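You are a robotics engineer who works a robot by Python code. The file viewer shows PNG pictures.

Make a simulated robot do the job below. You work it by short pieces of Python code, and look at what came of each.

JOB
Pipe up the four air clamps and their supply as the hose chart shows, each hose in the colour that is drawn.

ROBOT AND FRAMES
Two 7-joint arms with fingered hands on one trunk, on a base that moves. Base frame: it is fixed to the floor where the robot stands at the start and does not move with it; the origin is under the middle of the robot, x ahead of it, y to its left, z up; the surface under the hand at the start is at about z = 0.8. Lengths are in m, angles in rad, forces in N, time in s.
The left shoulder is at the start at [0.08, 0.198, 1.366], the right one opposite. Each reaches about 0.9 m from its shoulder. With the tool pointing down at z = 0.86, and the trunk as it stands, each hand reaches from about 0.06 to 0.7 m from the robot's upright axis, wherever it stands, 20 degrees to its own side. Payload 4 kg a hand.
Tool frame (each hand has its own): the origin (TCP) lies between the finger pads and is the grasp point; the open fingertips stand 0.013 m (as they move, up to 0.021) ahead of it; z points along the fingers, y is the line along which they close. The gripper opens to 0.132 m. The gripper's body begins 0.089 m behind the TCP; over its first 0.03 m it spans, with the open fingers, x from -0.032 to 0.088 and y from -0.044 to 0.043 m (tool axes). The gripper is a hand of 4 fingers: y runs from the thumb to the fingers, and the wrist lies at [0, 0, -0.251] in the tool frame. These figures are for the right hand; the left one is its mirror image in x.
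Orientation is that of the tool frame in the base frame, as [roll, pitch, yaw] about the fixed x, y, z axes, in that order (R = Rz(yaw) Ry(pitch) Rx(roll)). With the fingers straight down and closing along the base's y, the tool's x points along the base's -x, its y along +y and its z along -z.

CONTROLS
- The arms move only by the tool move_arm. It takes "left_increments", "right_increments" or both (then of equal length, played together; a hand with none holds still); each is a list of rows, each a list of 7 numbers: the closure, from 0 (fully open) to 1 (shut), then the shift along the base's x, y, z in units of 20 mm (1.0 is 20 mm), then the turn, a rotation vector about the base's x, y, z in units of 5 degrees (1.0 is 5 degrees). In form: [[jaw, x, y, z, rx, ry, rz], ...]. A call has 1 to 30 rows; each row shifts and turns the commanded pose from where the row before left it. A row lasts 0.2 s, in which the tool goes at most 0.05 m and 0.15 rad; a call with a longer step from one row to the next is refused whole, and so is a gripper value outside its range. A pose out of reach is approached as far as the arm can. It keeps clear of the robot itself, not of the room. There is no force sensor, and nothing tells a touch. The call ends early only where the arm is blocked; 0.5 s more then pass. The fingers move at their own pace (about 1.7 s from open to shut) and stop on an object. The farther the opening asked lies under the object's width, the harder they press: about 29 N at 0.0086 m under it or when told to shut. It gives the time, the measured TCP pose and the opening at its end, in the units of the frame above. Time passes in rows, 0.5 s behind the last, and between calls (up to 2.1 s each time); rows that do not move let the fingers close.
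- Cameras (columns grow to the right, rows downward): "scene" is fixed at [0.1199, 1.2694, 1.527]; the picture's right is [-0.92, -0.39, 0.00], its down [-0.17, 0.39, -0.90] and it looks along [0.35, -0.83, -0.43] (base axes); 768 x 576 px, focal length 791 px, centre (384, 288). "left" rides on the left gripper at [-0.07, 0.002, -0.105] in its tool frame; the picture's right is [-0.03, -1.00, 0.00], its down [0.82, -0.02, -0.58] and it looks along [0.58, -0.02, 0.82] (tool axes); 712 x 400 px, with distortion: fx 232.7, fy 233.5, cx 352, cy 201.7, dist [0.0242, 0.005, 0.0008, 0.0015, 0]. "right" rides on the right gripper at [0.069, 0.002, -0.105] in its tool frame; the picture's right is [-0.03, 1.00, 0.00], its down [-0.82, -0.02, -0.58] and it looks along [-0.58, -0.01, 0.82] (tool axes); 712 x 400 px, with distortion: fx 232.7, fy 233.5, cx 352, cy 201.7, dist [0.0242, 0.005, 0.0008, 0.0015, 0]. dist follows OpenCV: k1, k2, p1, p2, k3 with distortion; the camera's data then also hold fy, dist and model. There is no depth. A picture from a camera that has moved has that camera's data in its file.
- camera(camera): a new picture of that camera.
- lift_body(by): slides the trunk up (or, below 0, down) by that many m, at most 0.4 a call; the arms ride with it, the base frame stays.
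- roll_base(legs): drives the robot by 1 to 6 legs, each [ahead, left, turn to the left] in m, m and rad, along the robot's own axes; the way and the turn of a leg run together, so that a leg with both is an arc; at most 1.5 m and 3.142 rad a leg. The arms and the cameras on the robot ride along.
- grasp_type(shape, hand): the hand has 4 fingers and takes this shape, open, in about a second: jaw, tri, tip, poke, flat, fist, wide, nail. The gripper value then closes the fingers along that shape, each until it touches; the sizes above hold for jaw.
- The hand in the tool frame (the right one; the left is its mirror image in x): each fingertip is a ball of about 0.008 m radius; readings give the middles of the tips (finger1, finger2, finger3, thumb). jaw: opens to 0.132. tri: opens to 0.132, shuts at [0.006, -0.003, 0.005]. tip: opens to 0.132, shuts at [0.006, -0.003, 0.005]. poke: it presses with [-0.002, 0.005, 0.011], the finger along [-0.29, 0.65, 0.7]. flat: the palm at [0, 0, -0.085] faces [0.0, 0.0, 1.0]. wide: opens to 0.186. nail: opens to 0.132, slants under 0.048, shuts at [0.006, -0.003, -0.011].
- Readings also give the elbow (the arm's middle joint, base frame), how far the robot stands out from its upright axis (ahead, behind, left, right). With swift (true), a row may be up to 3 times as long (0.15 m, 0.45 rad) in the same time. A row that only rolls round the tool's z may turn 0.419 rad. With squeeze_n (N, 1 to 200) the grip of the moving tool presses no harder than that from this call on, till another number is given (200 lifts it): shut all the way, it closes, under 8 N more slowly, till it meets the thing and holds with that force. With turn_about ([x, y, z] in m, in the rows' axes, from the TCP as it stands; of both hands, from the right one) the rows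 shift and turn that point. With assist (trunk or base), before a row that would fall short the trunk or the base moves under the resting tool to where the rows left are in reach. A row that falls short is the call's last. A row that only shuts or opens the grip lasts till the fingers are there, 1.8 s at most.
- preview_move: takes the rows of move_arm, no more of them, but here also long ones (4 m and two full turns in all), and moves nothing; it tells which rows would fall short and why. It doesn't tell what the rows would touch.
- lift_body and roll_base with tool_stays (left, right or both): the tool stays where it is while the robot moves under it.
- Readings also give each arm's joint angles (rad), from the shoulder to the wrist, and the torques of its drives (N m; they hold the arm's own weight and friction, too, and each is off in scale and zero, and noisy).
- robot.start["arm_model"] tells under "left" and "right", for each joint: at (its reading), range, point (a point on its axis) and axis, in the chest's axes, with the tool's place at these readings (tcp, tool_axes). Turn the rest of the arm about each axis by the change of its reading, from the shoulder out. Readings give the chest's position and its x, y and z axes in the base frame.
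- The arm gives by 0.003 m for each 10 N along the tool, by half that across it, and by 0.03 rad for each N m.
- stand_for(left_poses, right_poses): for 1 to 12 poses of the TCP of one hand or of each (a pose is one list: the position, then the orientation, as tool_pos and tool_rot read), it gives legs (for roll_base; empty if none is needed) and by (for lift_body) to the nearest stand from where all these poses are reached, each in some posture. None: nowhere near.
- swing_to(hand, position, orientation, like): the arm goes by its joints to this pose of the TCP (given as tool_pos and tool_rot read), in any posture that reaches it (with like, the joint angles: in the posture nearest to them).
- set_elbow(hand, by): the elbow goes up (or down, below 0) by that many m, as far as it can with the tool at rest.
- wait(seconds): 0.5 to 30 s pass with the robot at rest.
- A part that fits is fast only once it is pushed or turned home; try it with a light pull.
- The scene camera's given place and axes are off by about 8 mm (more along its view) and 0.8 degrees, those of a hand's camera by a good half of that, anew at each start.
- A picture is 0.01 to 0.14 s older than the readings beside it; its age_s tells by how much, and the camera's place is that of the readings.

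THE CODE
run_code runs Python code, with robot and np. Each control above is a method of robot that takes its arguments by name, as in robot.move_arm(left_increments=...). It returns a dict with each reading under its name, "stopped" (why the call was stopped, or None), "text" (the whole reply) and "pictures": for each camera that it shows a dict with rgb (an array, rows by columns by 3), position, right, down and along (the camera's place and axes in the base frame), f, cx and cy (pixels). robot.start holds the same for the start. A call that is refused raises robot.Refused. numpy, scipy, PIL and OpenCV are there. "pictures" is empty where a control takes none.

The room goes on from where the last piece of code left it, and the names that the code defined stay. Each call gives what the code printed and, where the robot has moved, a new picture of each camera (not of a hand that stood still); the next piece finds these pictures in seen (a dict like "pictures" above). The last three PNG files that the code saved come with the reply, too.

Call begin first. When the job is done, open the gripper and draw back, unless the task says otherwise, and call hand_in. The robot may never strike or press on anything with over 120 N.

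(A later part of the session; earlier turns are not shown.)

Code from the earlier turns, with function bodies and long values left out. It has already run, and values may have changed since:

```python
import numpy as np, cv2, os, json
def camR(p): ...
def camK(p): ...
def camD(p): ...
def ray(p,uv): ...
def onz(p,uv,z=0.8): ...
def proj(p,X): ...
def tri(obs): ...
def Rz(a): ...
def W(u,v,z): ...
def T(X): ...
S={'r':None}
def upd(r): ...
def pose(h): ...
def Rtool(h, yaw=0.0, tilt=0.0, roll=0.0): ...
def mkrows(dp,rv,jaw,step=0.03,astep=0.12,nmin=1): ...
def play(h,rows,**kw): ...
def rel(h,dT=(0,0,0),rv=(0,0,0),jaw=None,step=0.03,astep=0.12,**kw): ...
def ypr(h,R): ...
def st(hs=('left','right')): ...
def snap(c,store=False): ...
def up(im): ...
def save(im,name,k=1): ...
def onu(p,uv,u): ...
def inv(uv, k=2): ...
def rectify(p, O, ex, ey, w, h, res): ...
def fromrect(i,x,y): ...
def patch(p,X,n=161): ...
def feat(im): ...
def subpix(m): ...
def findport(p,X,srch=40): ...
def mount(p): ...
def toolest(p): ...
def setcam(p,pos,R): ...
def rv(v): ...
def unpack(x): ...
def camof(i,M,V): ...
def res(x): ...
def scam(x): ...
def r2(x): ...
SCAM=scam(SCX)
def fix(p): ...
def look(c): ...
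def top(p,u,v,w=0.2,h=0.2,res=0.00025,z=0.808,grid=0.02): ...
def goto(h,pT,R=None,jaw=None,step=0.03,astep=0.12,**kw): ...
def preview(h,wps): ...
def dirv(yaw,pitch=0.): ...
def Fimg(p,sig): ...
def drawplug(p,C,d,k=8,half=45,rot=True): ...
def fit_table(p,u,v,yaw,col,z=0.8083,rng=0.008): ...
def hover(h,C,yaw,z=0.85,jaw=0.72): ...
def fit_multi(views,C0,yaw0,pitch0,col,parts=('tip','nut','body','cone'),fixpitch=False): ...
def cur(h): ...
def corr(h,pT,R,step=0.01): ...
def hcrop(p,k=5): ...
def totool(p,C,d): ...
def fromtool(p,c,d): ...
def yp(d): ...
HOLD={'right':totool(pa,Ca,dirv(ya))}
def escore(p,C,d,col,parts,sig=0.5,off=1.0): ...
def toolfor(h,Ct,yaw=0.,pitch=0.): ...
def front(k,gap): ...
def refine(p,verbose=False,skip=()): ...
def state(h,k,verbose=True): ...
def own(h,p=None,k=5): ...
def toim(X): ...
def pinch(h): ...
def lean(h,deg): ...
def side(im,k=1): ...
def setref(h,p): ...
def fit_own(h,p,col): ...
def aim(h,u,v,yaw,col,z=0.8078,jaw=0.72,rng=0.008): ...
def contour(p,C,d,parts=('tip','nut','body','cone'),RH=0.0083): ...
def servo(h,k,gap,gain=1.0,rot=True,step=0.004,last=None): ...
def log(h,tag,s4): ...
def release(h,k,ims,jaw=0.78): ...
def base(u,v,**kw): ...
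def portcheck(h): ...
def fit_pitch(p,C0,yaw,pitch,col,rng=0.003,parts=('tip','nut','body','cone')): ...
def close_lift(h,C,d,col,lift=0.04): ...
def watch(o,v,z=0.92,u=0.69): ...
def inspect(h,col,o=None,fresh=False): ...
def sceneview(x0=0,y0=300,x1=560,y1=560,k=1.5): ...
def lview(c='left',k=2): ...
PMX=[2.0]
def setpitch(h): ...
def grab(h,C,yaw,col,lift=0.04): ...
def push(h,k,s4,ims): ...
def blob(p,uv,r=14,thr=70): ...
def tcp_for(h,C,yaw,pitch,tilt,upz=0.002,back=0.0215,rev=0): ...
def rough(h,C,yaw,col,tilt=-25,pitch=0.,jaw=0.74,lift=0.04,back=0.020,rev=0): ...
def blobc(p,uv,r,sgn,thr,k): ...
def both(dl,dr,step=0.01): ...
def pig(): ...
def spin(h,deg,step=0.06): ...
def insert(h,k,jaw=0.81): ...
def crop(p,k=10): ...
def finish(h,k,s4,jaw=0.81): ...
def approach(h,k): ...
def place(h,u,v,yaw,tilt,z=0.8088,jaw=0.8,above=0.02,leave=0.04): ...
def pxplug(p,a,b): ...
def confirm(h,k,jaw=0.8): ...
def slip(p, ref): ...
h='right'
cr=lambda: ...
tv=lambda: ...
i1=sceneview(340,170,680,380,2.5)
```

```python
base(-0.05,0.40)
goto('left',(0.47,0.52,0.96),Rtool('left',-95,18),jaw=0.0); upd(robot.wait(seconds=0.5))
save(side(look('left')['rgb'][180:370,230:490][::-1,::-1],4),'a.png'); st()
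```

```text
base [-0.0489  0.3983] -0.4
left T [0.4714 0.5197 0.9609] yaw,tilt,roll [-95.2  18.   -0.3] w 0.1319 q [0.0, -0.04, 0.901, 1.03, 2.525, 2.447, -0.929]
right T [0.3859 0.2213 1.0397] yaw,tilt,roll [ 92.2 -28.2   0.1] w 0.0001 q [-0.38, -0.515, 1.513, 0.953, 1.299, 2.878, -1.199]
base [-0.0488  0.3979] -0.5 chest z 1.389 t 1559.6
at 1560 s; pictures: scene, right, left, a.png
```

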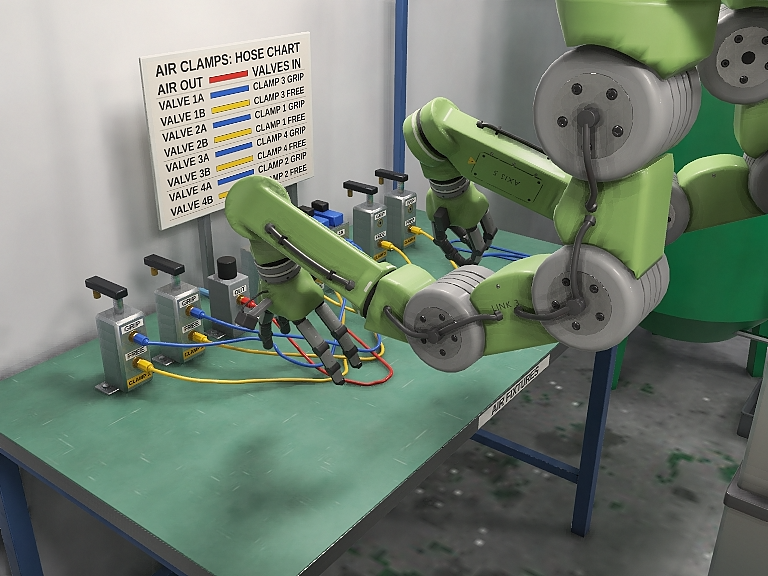

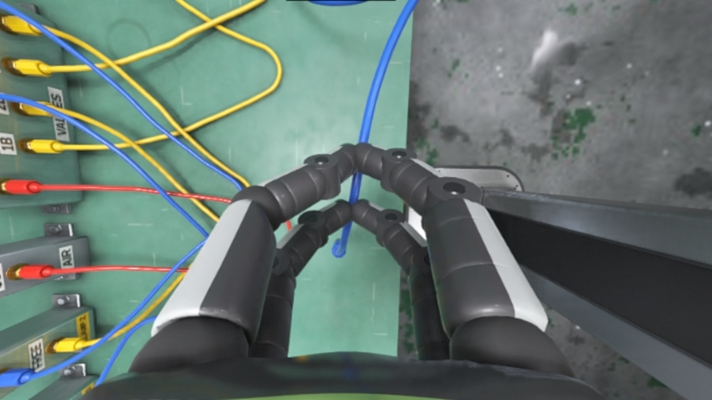

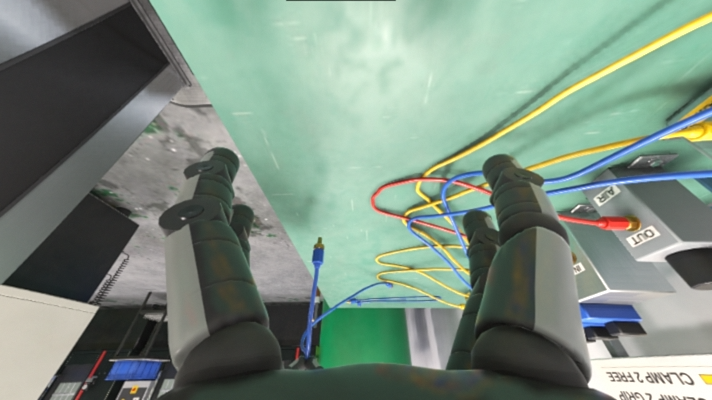

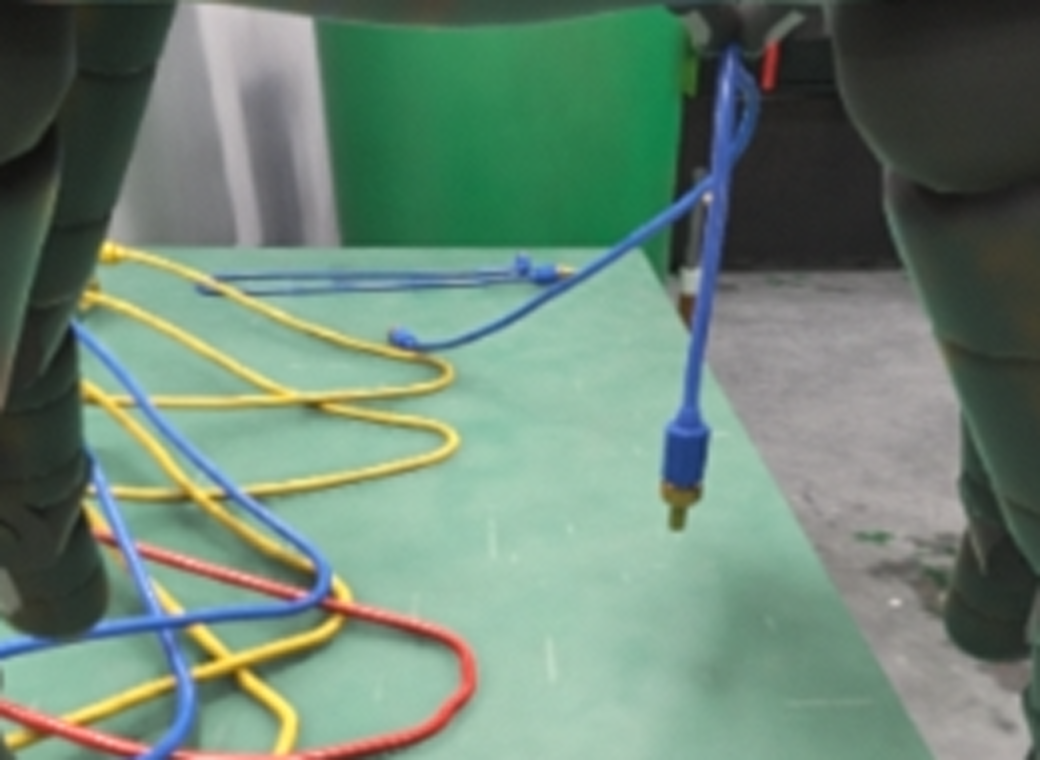

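```python
tv=lambda: side(look('left')['rgb'][150:370,250:470][::-1,::-1],2)
ims=[]
goto(h,(0.395,0.27,0.99),Rtool(h,92,-20),step=0.01,astep=0.06); ims.append(tv())
goto(h,(0.395,0.26,0.955),Rtool(h,92,-14),step=0.008,astep=0.06); ims.append(tv())
goto(h,(0.395,0.22,0.92),Rtool(h,92,-12),step=0.008,astep=0.06); ims.append(tv())
save(np.hstack(ims),'a.png'); st(h)
```

```text
right T [0.395  0.2202 0.923 ] yaw,tilt,roll [ 92.  -11.7   0.1] w 0.0001 q [-0.19, -0.372, 0.998, 1.26, 1.967, 2.47, -0.874]
base [-0.0488  0.3979] -0.5 chest z 1.3792 t 1568.3
at 1568 s; pictures: scene, right, a.png
```

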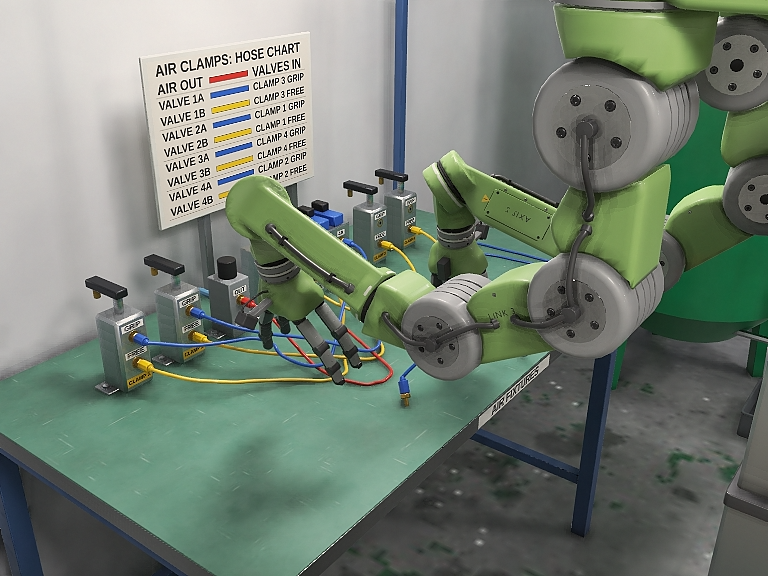

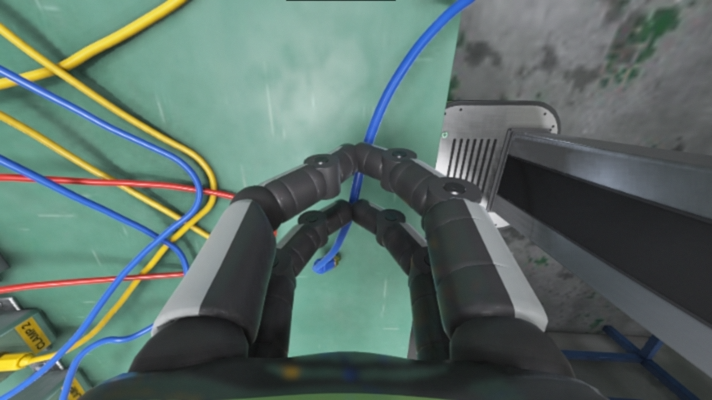

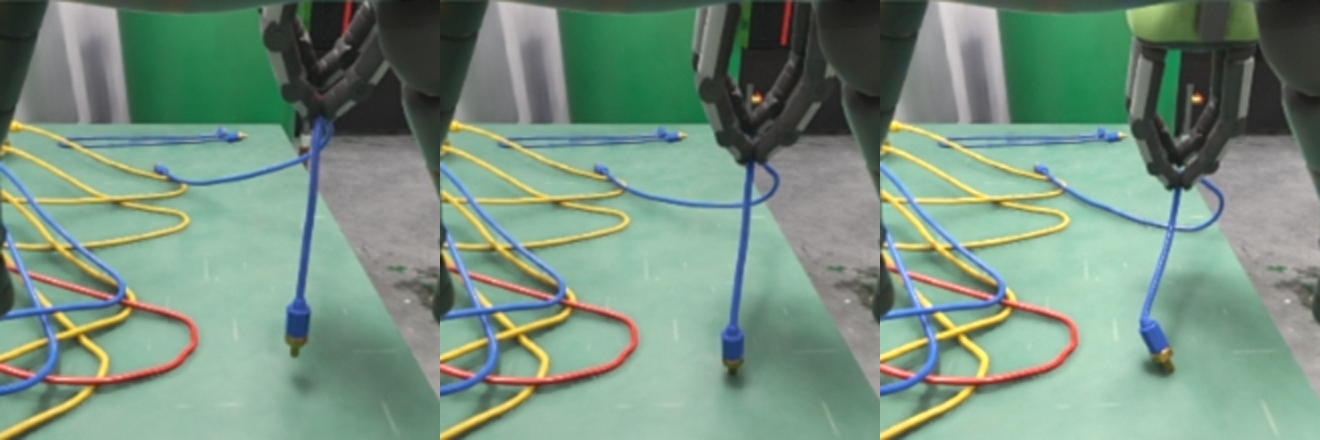

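```python
ims=[]
goto(h,(0.41,0.18,0.87),Rtool(h,98,-8),step=0.008,astep=0.06); ims.append(tv())
goto(h,(0.42,0.16,0.828),Rtool(h,100,0),step=0.008,astep=0.06); ims.append(tv())
rel(h,jaw=0.7,squeeze_n=200); upd(robot.wait(seconds=0.5)); rel(h,(0,0,0.07),step=0.012); ims.append(tv())
save(np.hstack(ims),'a.png')
goto('left',(0.50,0.66,1.0),Rtool('left',-30,12),jaw=0.3)
st()
```

```text
left T [0.5008 0.6589 1.0015] yaw,tilt,roll [-30.1  11.9   0. ] w 0.0917 q [0.206, 0.031, 0.812, 1.299, 2.22, 2.611, -0.162]
right T [0.4214 0.1583 0.8972] yaw,tilt,roll [99.8 -0.1 -0.4] w 0.0399 q [0.11, -0.265, 0.911, 1.232, 2.246, 2.377, -1.176]
base [-0.0488  0.3979] -0.5 chest z 1.3662 t 1580.4
at 1580 s; pictures: scene, right, left, a.png
```

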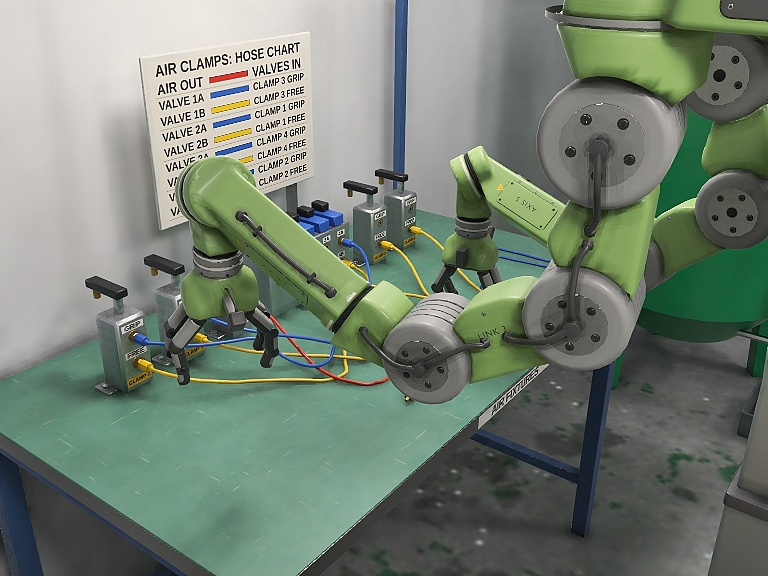

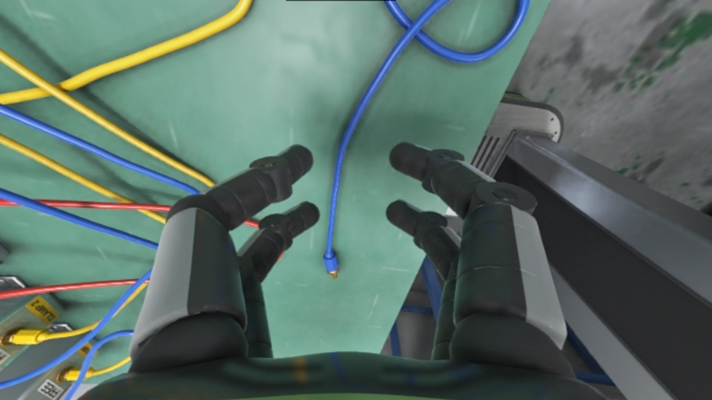

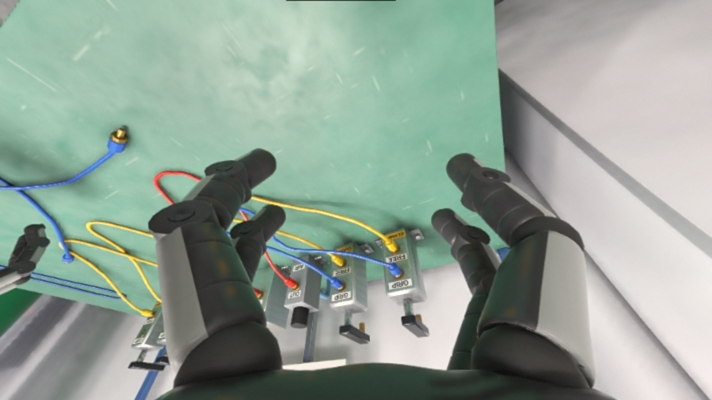

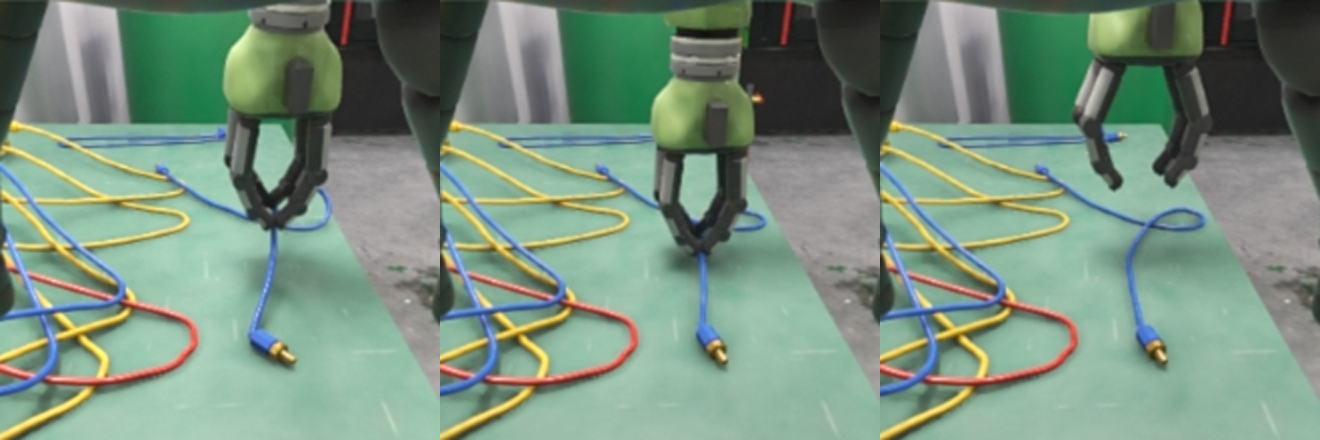

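```python
goto('left',(0.48,0.55,1.0),Rtool('left',-10,12),jaw=0.3)
goto(h,(0.44,0.15,0.96),Rtool(h,0,0),jaw=0.0)
base(-0.02,0.08); upd(robot.wait(seconds=0.5))
pa=look(h)
save(top(pa,0.52,-0.15,0.6,0.4,0.0005,grid=0.05),'a.png'); st()
```

```text
base [-0.0173  0.085 ] 0.0
left T [0.5111 0.236  1.0005] yaw,tilt,roll [-9.8 11.9  0.3] w 0.0917 q [-0.103, -0.017, 0.667, 1.548, 2.061, 2.63, 0.417]
right T [ 0.4704 -0.1616  0.9582] yaw,tilt,roll [ 0.1 -0.1  0.1] w 0.1318 q [0.124, -0.162, 0.941, 1.22, 2.03, 2.66, 0.333]
base [-0.0172  0.0846] -0.1 chest z 1.3789 t 1588.1
at 1588 s; pictures: scene, right, left, a.png
```

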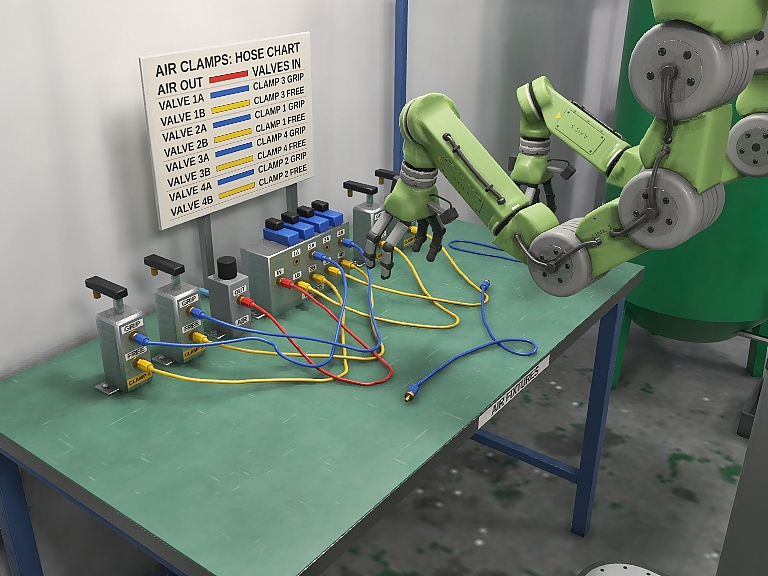

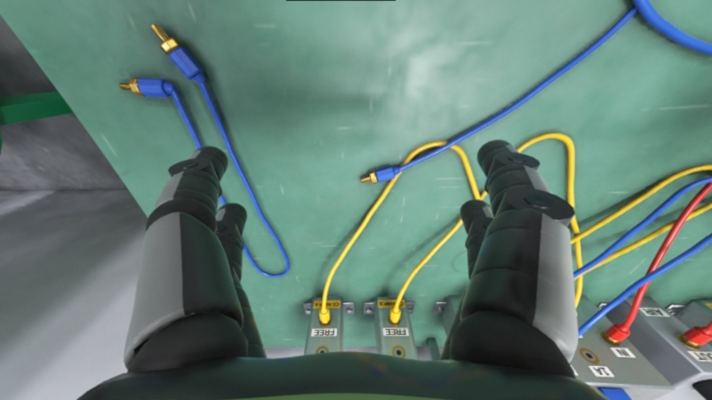

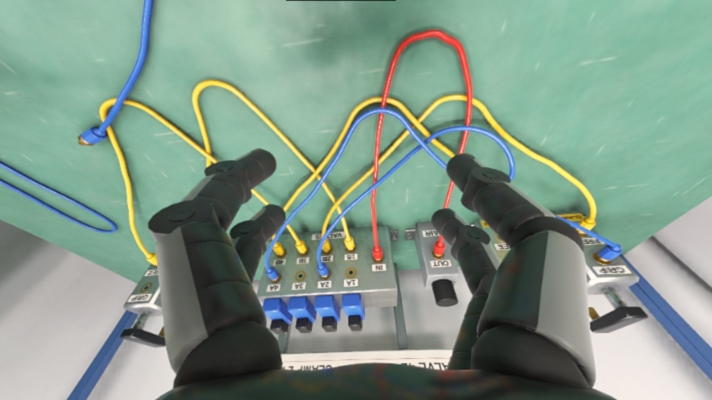

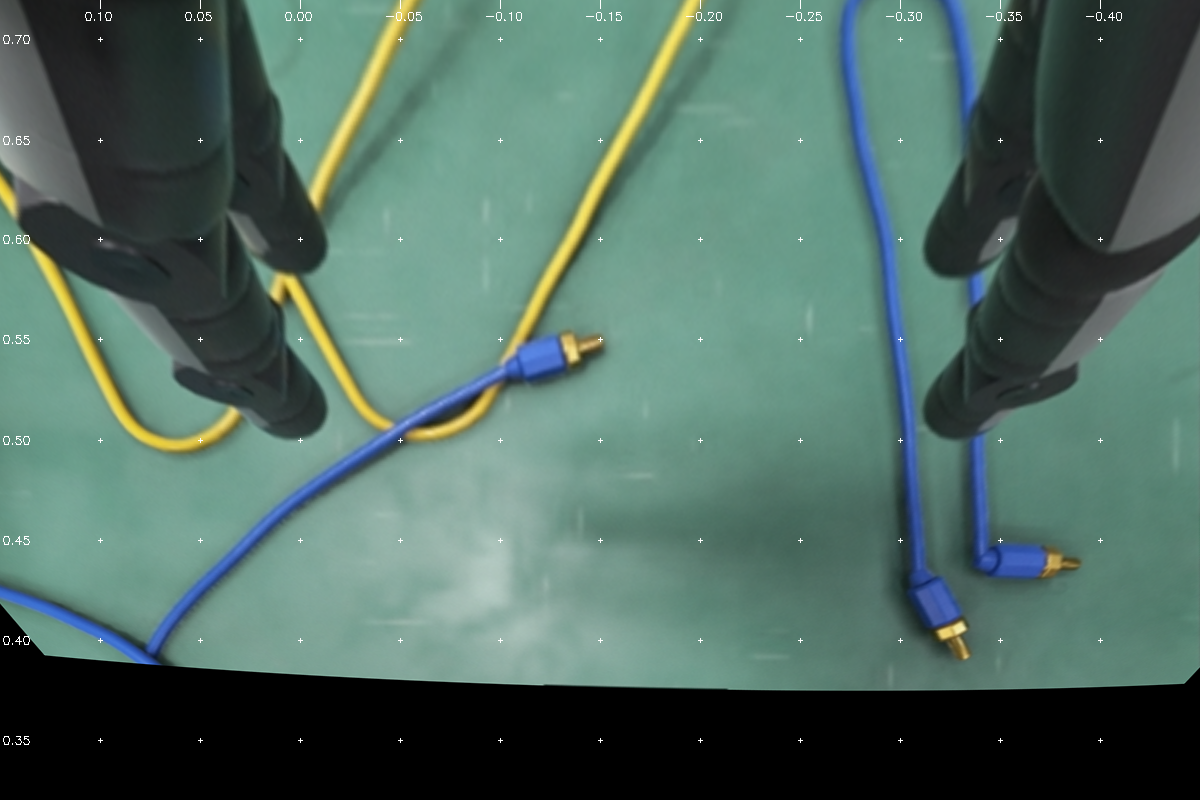

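```python
u_,v_,y_=pxplug(SCAM,(408,397),(416,385)); print(u_,v_,y_)
goto('right',(0.47,-0.16,0.98),Rtool('right',25,10),jaw=0.3)
base(-0.03,0.16)
h='left'
goto(h,(0.43,0.32,0.93),Rtool(h,50,0),jaw=0.74)
goto(h,(u_+0.014,v_-0.037,0.88),Rtool(h,y_,0)); upd(robot.wait(seconds=0.5))
p=look(h); save(top(p,u_,v_-0.02,0.2,0.16,0.00025),'a.png'); st()
```

```text
0.4186299275352733 0.34215537019612813 105.18296631053606
base [-0.0312  0.1611] 0.3
left T [0.4349 0.3079 0.8804] yaw,tilt,roll [105.1   0.2   0.3] w 0.0342 q [-0.138, 0.086, 0.164, 1.679, 2.149, 2.512, 2.545]
right T [ 0.4575 -0.0839  0.9802] yaw,tilt,roll [25.1 10.   0.1] w 0.0912 q [0.182, -0.246, 0.897, 1.449, 2.222, 2.555, -0.023]
base [-0.031   0.1606] 0.3 chest z 1.3811 t 1595.8
at 1596 s; pictures: scene, right, left, a.png
```

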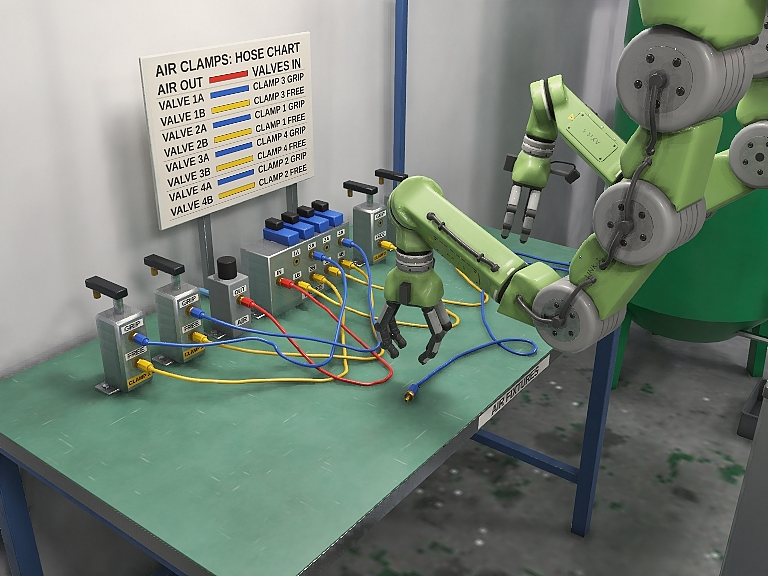

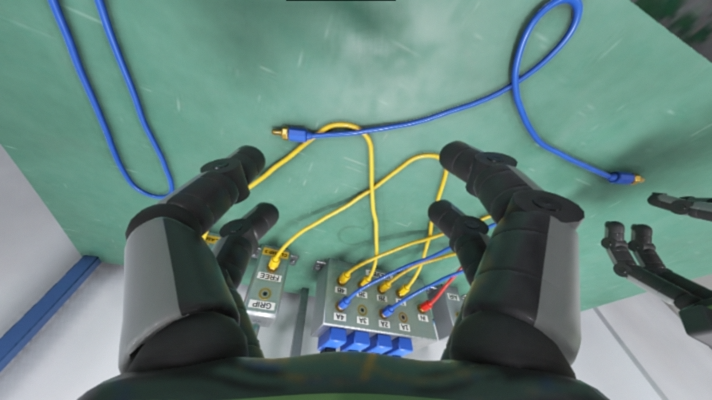

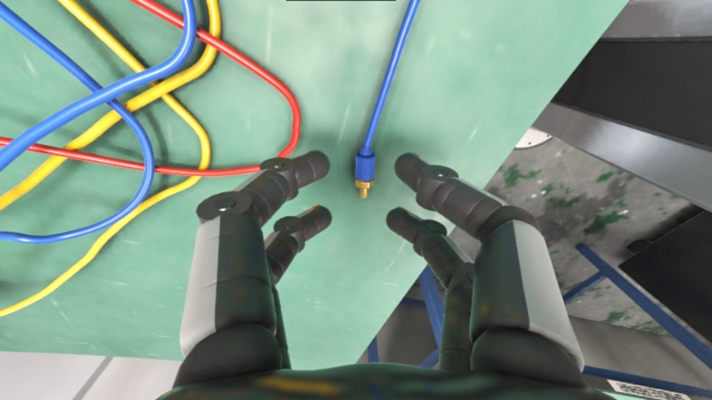

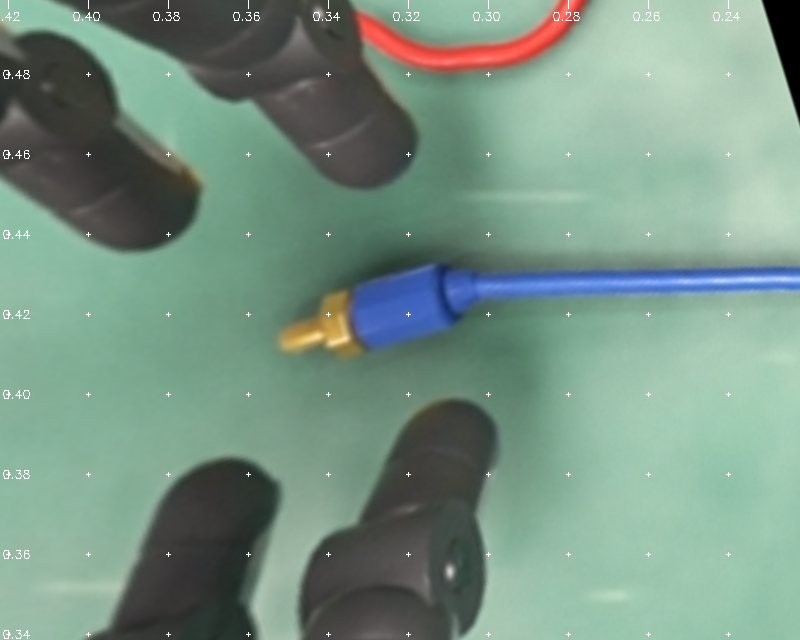

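```python
C,yw,s_,im1=aim(h,0.417,0.339,105,'b',jaw=0.74)
save(im1,'b.png'); assert s_>0.28
im2=grab(h,C,yw,'b'); save(im2,'c.png')
goto(h,(0.39,0.45,0.90),Rtool(h,95,0),step=0.015)
i1=sceneview(300,220,660,460,2.2)
goto(h,(0.38,0.56,0.93),Rtool(h,95,0),step=0.015)
save(np.vstack([i1,sceneview(300,220,660,460,2.2)]),'a.png'); st(h)
```

```text
fit [0.417  0.3391 0.8078] 106.4 0.47
fit [0.4174 0.3388 0.8078] 106.1 0.48
grasp at [0.4278 0.2985 0.8147] want [0.4286 0.2998]
hold (array([ 0.0428, -0.0012,  0.0048]), array([ 0.9997,  0.0107, -0.022 ])) 0.4 [[-0.0177, 0.0089, 0.0064], [0.0187, 0.0119, 0.0047], [0.0179, -0.0123, 0.0054], [-0.018, -0.0074, 0.0064]]
left T [0.3821 0.5616 0.9259] yaw,tilt,roll [95.1  0.2  0. ] w 0.0004 q [0.543, -0.084, 0.569, 1.515, 2.026, 2.66, 1.569]
base [-0.031   0.1606] 0.3 chest z 1.3846 t 1610.0
at 1610 s; pictures: scene, left, b.png, c.png, a.png
```

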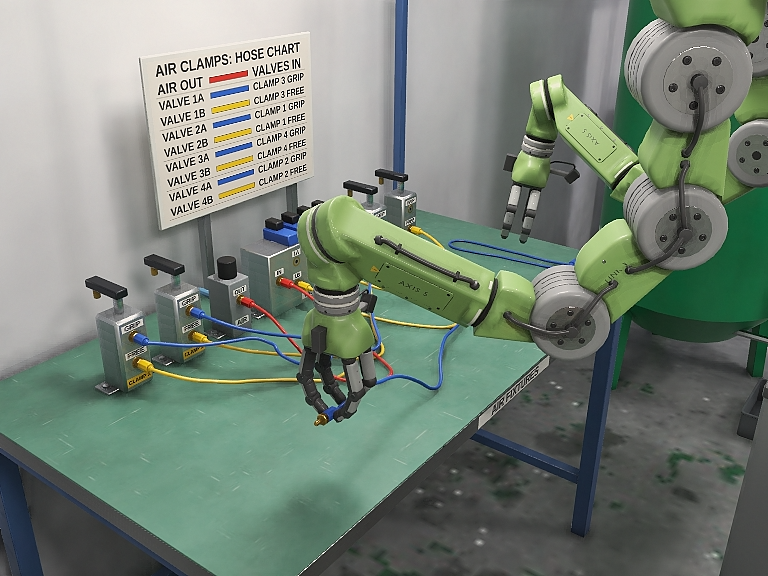

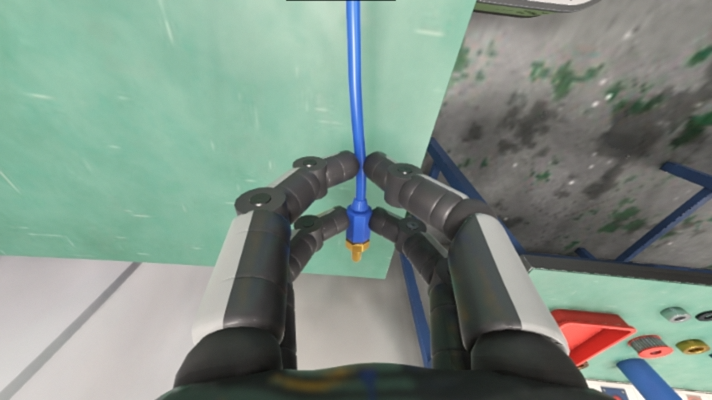

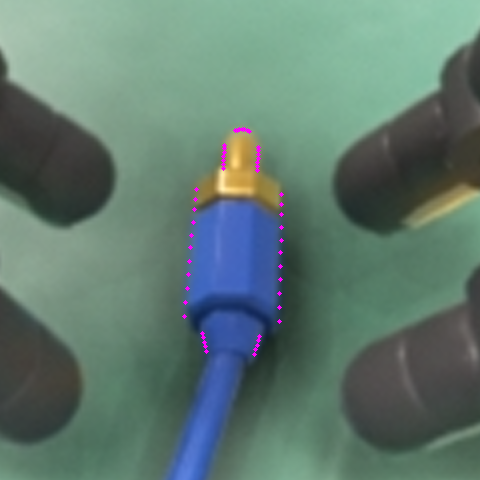

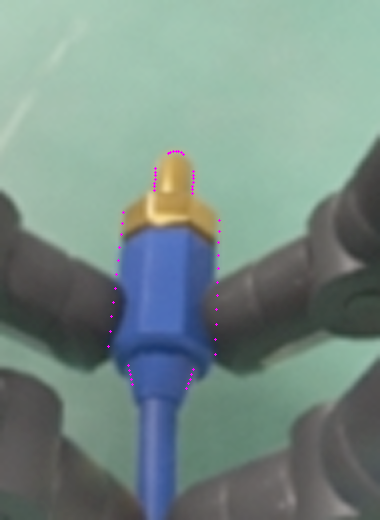

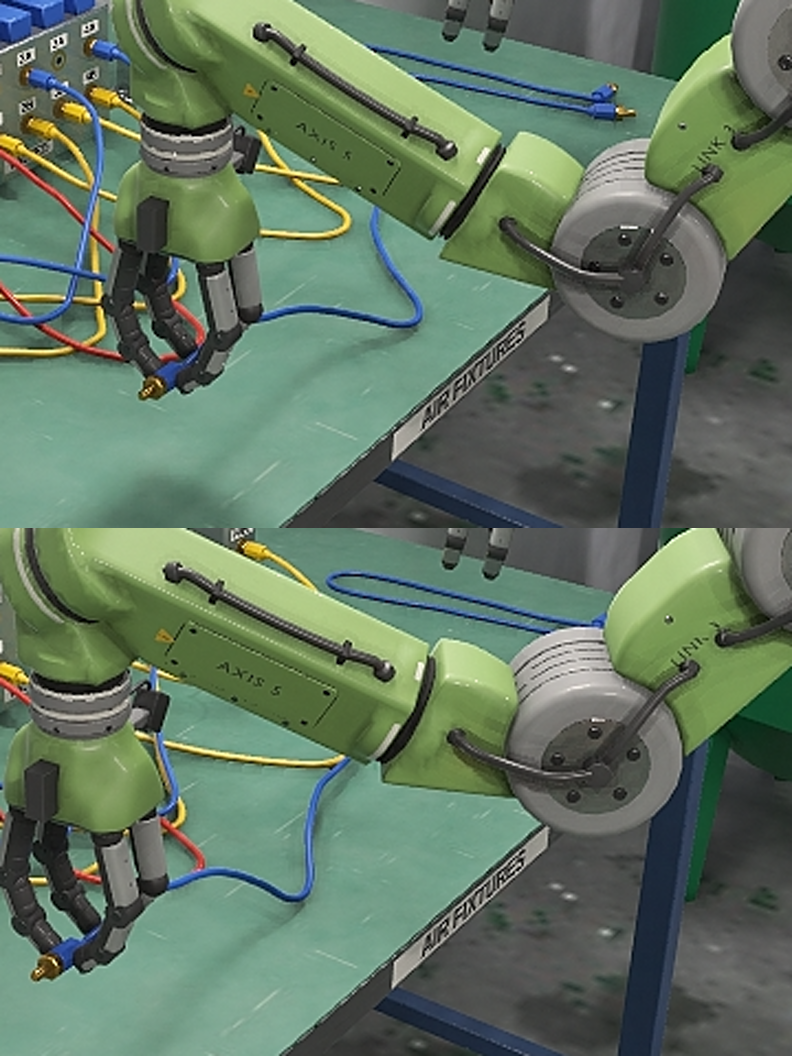

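```python
save(top(look('right'),0.50,0.05,0.5,0.3,0.0005,grid=0.05),'a.png'); save(look('right')['rgb'],'b.png')
```

```text
at 1610 s; pictures: a.png, b.png
```

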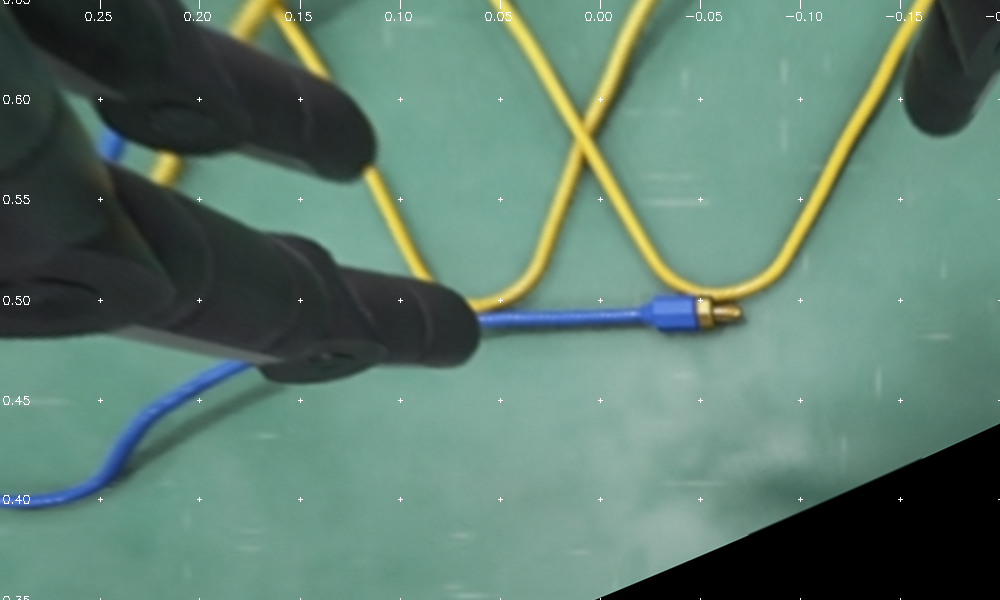

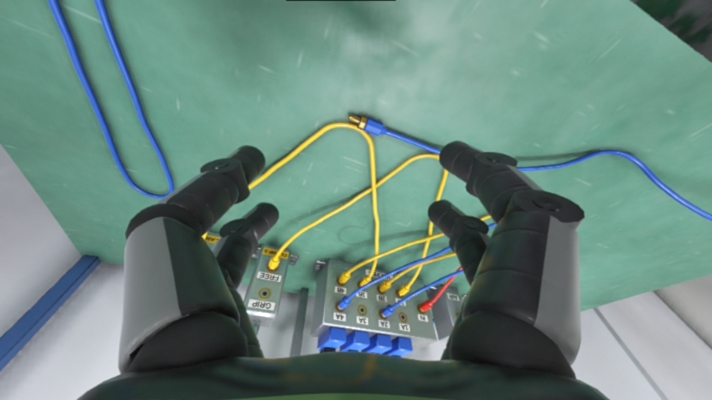

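```python
goto(h,(0.34,0.56,0.91),Rtool(h,105,0),step=0.015)
base(-0.09,0.33)
save(top(look('right'),0.45,0.2,0.5,0.3,0.0005,grid=0.05),'a.png'); st()
```

```text
base [-0.0893  0.3247] 0.1
left T [0.2818 0.7253 0.9129] yaw,tilt,roll [104.5  -0.1   0.2] w 0.0005 q [0.6, -0.194, 0.555, 1.632, 2.032, 2.656, 1.679]
right T [0.399  0.0829 0.9812] yaw,tilt,roll [24.9  9.9  0. ] w 0.0912 q [0.182, -0.206, 0.822, 1.501, 2.192, 2.594, -0.052]
base [-0.0893  0.3247] 0.1 chest z 1.3816 t 1617.7
at 1618 s; pictures: scene, right, left, a.png
```

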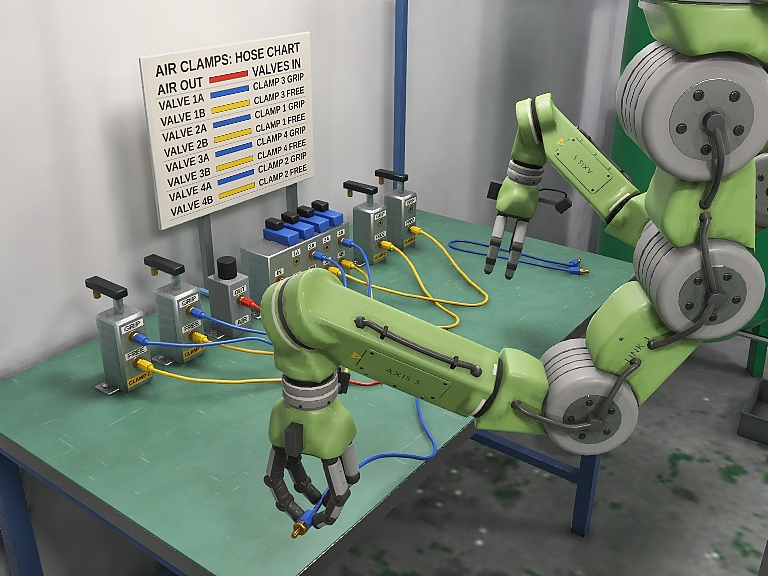

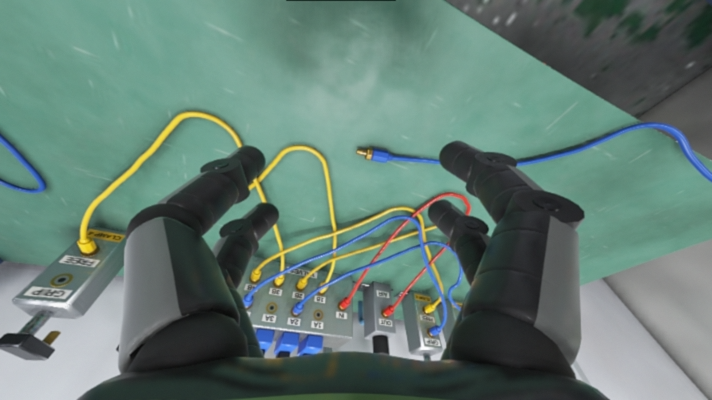

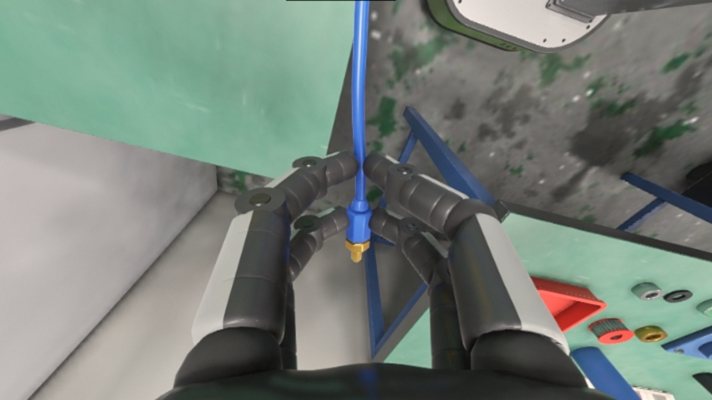

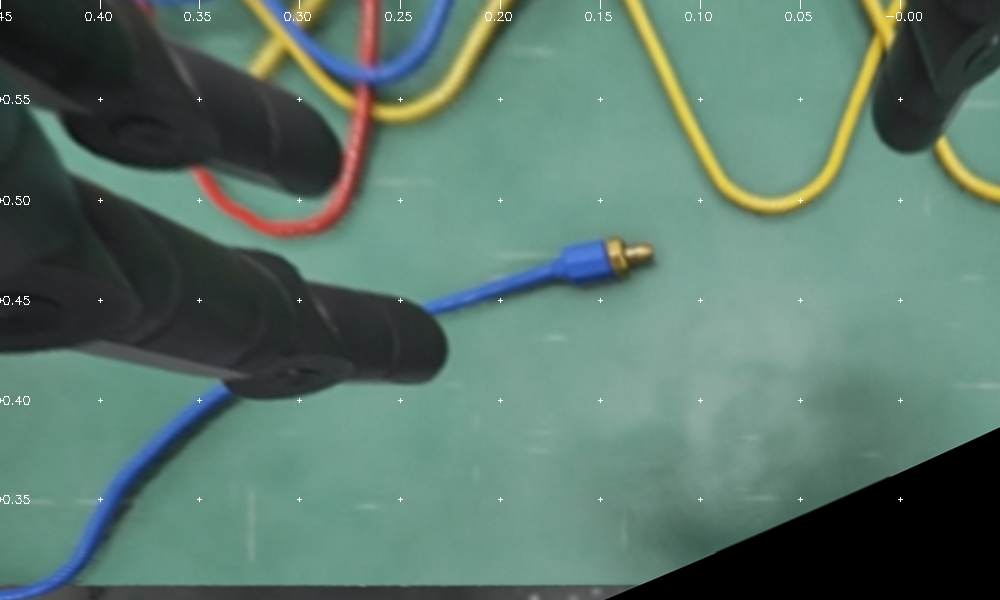

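```python
goto('right',(0.40,0.02,0.99),Rtool('right',25,10))
goto(h,(0.40,0.72,0.94),Rtool(h,80,0),step=0.02)
goto(h,(0.50,0.66,0.97),Rtool(h,55,6),step=0.02)
base(0.03,0.20)
st(h)
goto(h,(0.64,0.44,0.99),Rtool(h,15,10),step=0.02)
save(sceneview(200,200,660,480,2),'a.png'); st()
```

```text
base [0.0342 0.2046] 0.0
left T [0.6183 0.5402 0.9687] yaw,tilt,roll [55.   6.1 -0.1] w 0.0005 q [0.225, 0.375, 0.447, 1.168, 2.114, 2.459, 1.325]
base [0.0342 0.2046] 0.0 chest z 1.3736 t 1626.7
left T [0.6443 0.4385 0.989 ] yaw,tilt,roll [15.2 10.   0.2] w 0.0005 q [0.045, 0.318, 0.52, 1.232, 2.162, 2.436, 0.833]
right T [ 0.522  -0.1016  0.9882] yaw,tilt,roll [24.9 10.   0. ] w 0.0915 q [0.339, -0.157, 0.883, 1.422, 2.115, 2.716, -0.297]
base [0.0346 0.2043] 0.0 chest z 1.3685 t 1628.8
at 1629 s; pictures: scene, right, left, a.png
```

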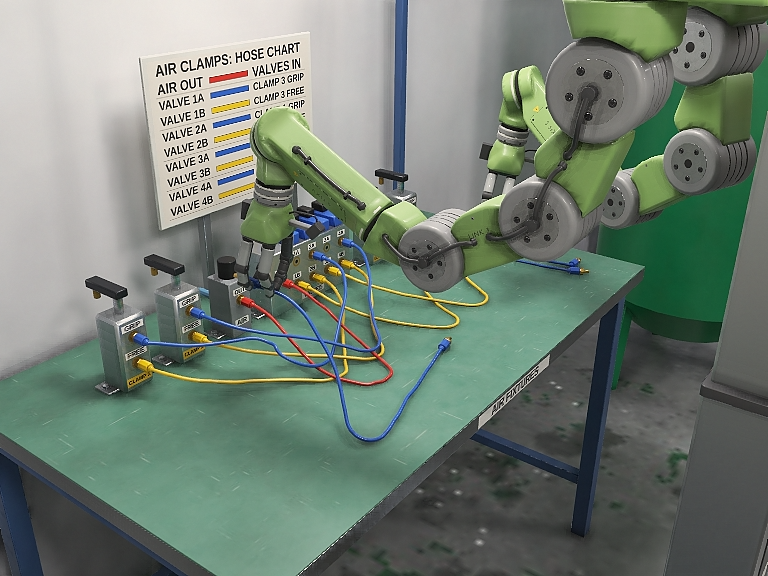

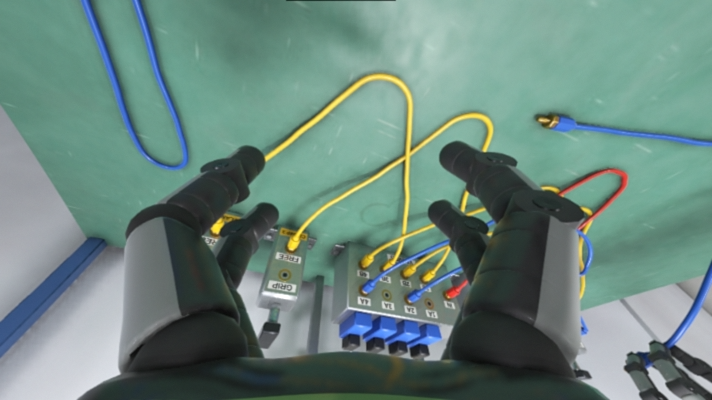

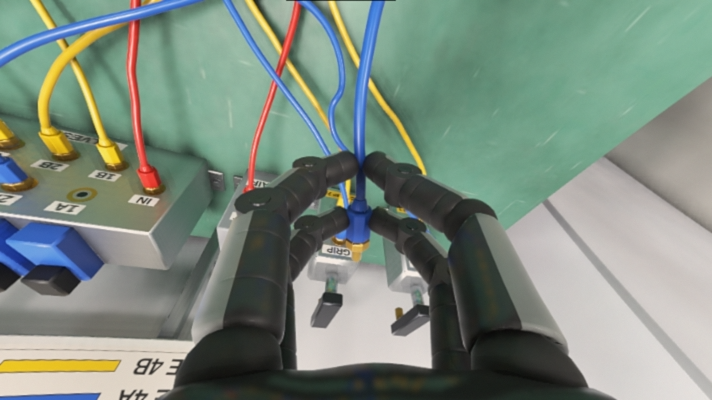

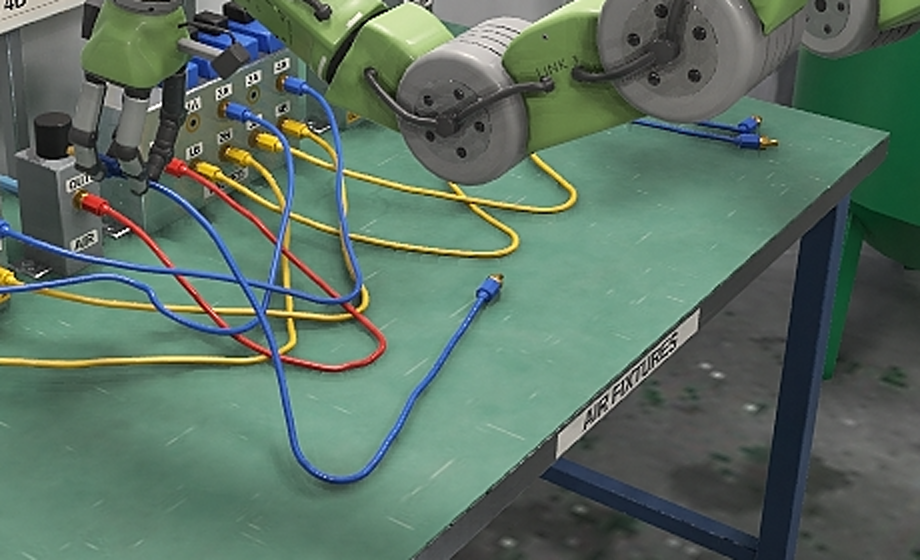

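```python
base(0.167,0.16,tool_stays='left')
goto(h,(0.665,0.28,0.95),Rtool(h,0,0),step=0.02)
watch('right',0.28,z=0.93,u=0.69)
HB=HOLD[h]
save(inspect(h,'b'),'a.png'); st()
```

```text
base [0.1685 0.1578] 0.1
inspect: tip change mm [-3.1 -0.1  2.2] yaw,pitch [-0.4  1.5] -> -0.4 2.5 score 0.49 slip [-0.98 -0.21  0.85]
hold (array([ 0.0397, -0.0011,  0.0028]), array([ 0.9992,  0.0101, -0.0396]))
left T [0.6649 0.2814 0.9498] yaw,tilt,roll [0.2 0.2 0. ] w 0.0005 q [-0.188, -0.077, 0.824, 1.271, 1.988, 2.702, 0.609]
right T [0.6885 0.1394 0.9308] yaw,tilt,roll [90.3 15.2  0.1] w 0.0915 q [-0.244, 0.129, 0.531, 1.297, 2.501, 2.402, -0.578]
base [0.1683 0.1579] 0.1 chest z 1.3699 t 1639.2
at 1639 s; pictures: scene, right, left, a.png
```

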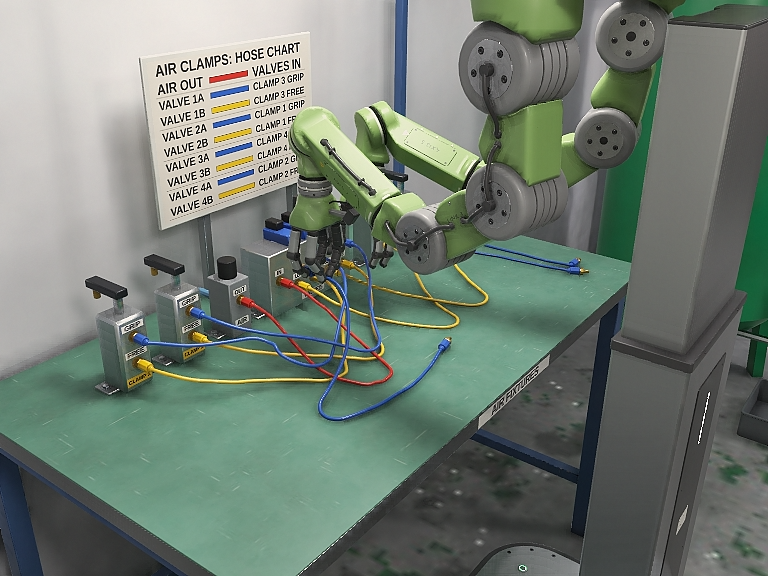

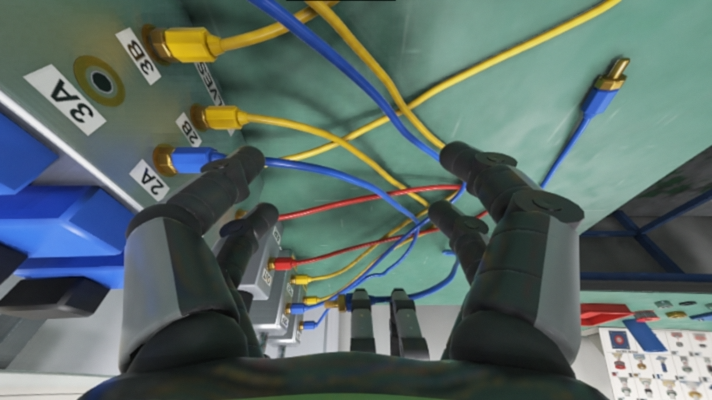

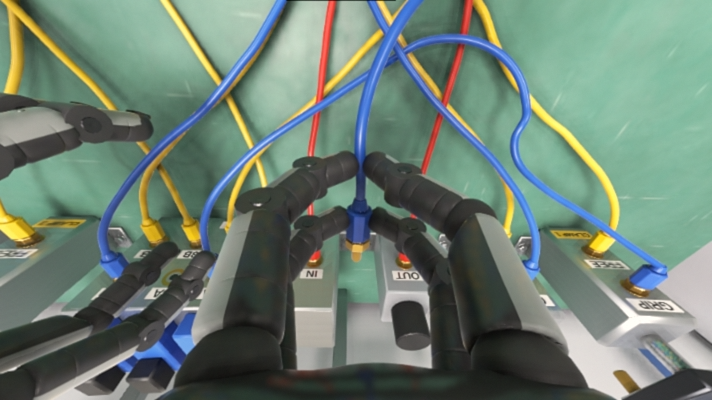

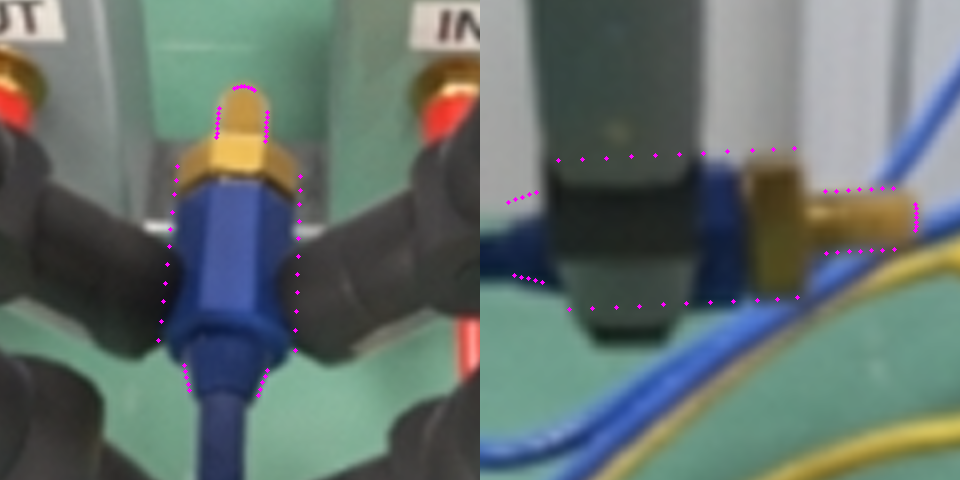

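```python
d_=np.array([0.998,0.008,-0.06]); HOLD[h]=(np.array([0.0399,-0.0011,0.0032]),d_/np.linalg.norm(d_)); setref(h,look(h))
goto('right',(0.65,-0.03,0.965),Rtool('right',90,15))
goto(h,(0.68,0.187,0.945),Rtool(h,0,0),step=0.015)
PMX[0]=2.0
print(insert(h,'1A',jaw=0.80)); st()
```

```text
way [array([ 0.16, -0.01,  0.84]), array([-0.1 , -0.07,  0.93])]
20     tip [-20.    0.1   0.5] yp [-0.2  2.3] slip [0.01 0.11 0.96] tq 14.19 -0.17
0.012  tip [-11.5   0.8   0.2] yp [-0.2  2.2] slip [-0.   -0.02  0.99] tq 14.4 -0.13
0.006  tip [-5.5 -0.4  0. ] yp [-0.2  2.3] slip [-0.03 -0.02  0.99] tq 14.77 -0.08
0.0025 tip [-3.9  1.5 -1.8] yp [-0.2  2.3] slip [-0.04 -0.05  0.99] tq 14.91 -0.16
again  tip [-1.7 -0.8 -0.5] yp [-0.2  2.3] slip [-0.03  0.03  0.99] tq 15.35 -0.21
total slip [-0.03 -0.03]
c2:2.3(-0.5,1.7)s-0.0 t17 | c6:4.1(-0.9,-0.4)s-0.5 t19 | c10:5.7(-0.5,-0.2)s-0.6 t20 | c13:6.5(-0.5,-1.2)s-1.1 t21 | c16:7.1(0.0,-1.7)s-1.3 t24 | c18:13.1(0.4,0.3)s-0.6 t21 | c20:13.1(0.3,0.4)s-0.7 t22 | pull:11.7(-0.5,2.0)s0.4 t14
depth 12.6 OK
True
left T [0.7297 0.1847 0.9691] yaw,tilt,roll [ 0.5 -1.3 -0. ] w 0.0266 q [-0.347, 0.412, 0.469, 1.098, 2.033, 2.663, 0.808]
right T [ 0.6508 -0.0336  0.9668] yaw,tilt,roll [89.7 15.2 -0.1] w 0.0915 q [0.155, -0.225, 1.037, 1.196, 2.253, 2.735, -1.201]
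base [0.1683 0.1579] 0.1 chest z 1.3689 t 1662.4
at 1662 s; pictures: scene, right, left, a.png
```

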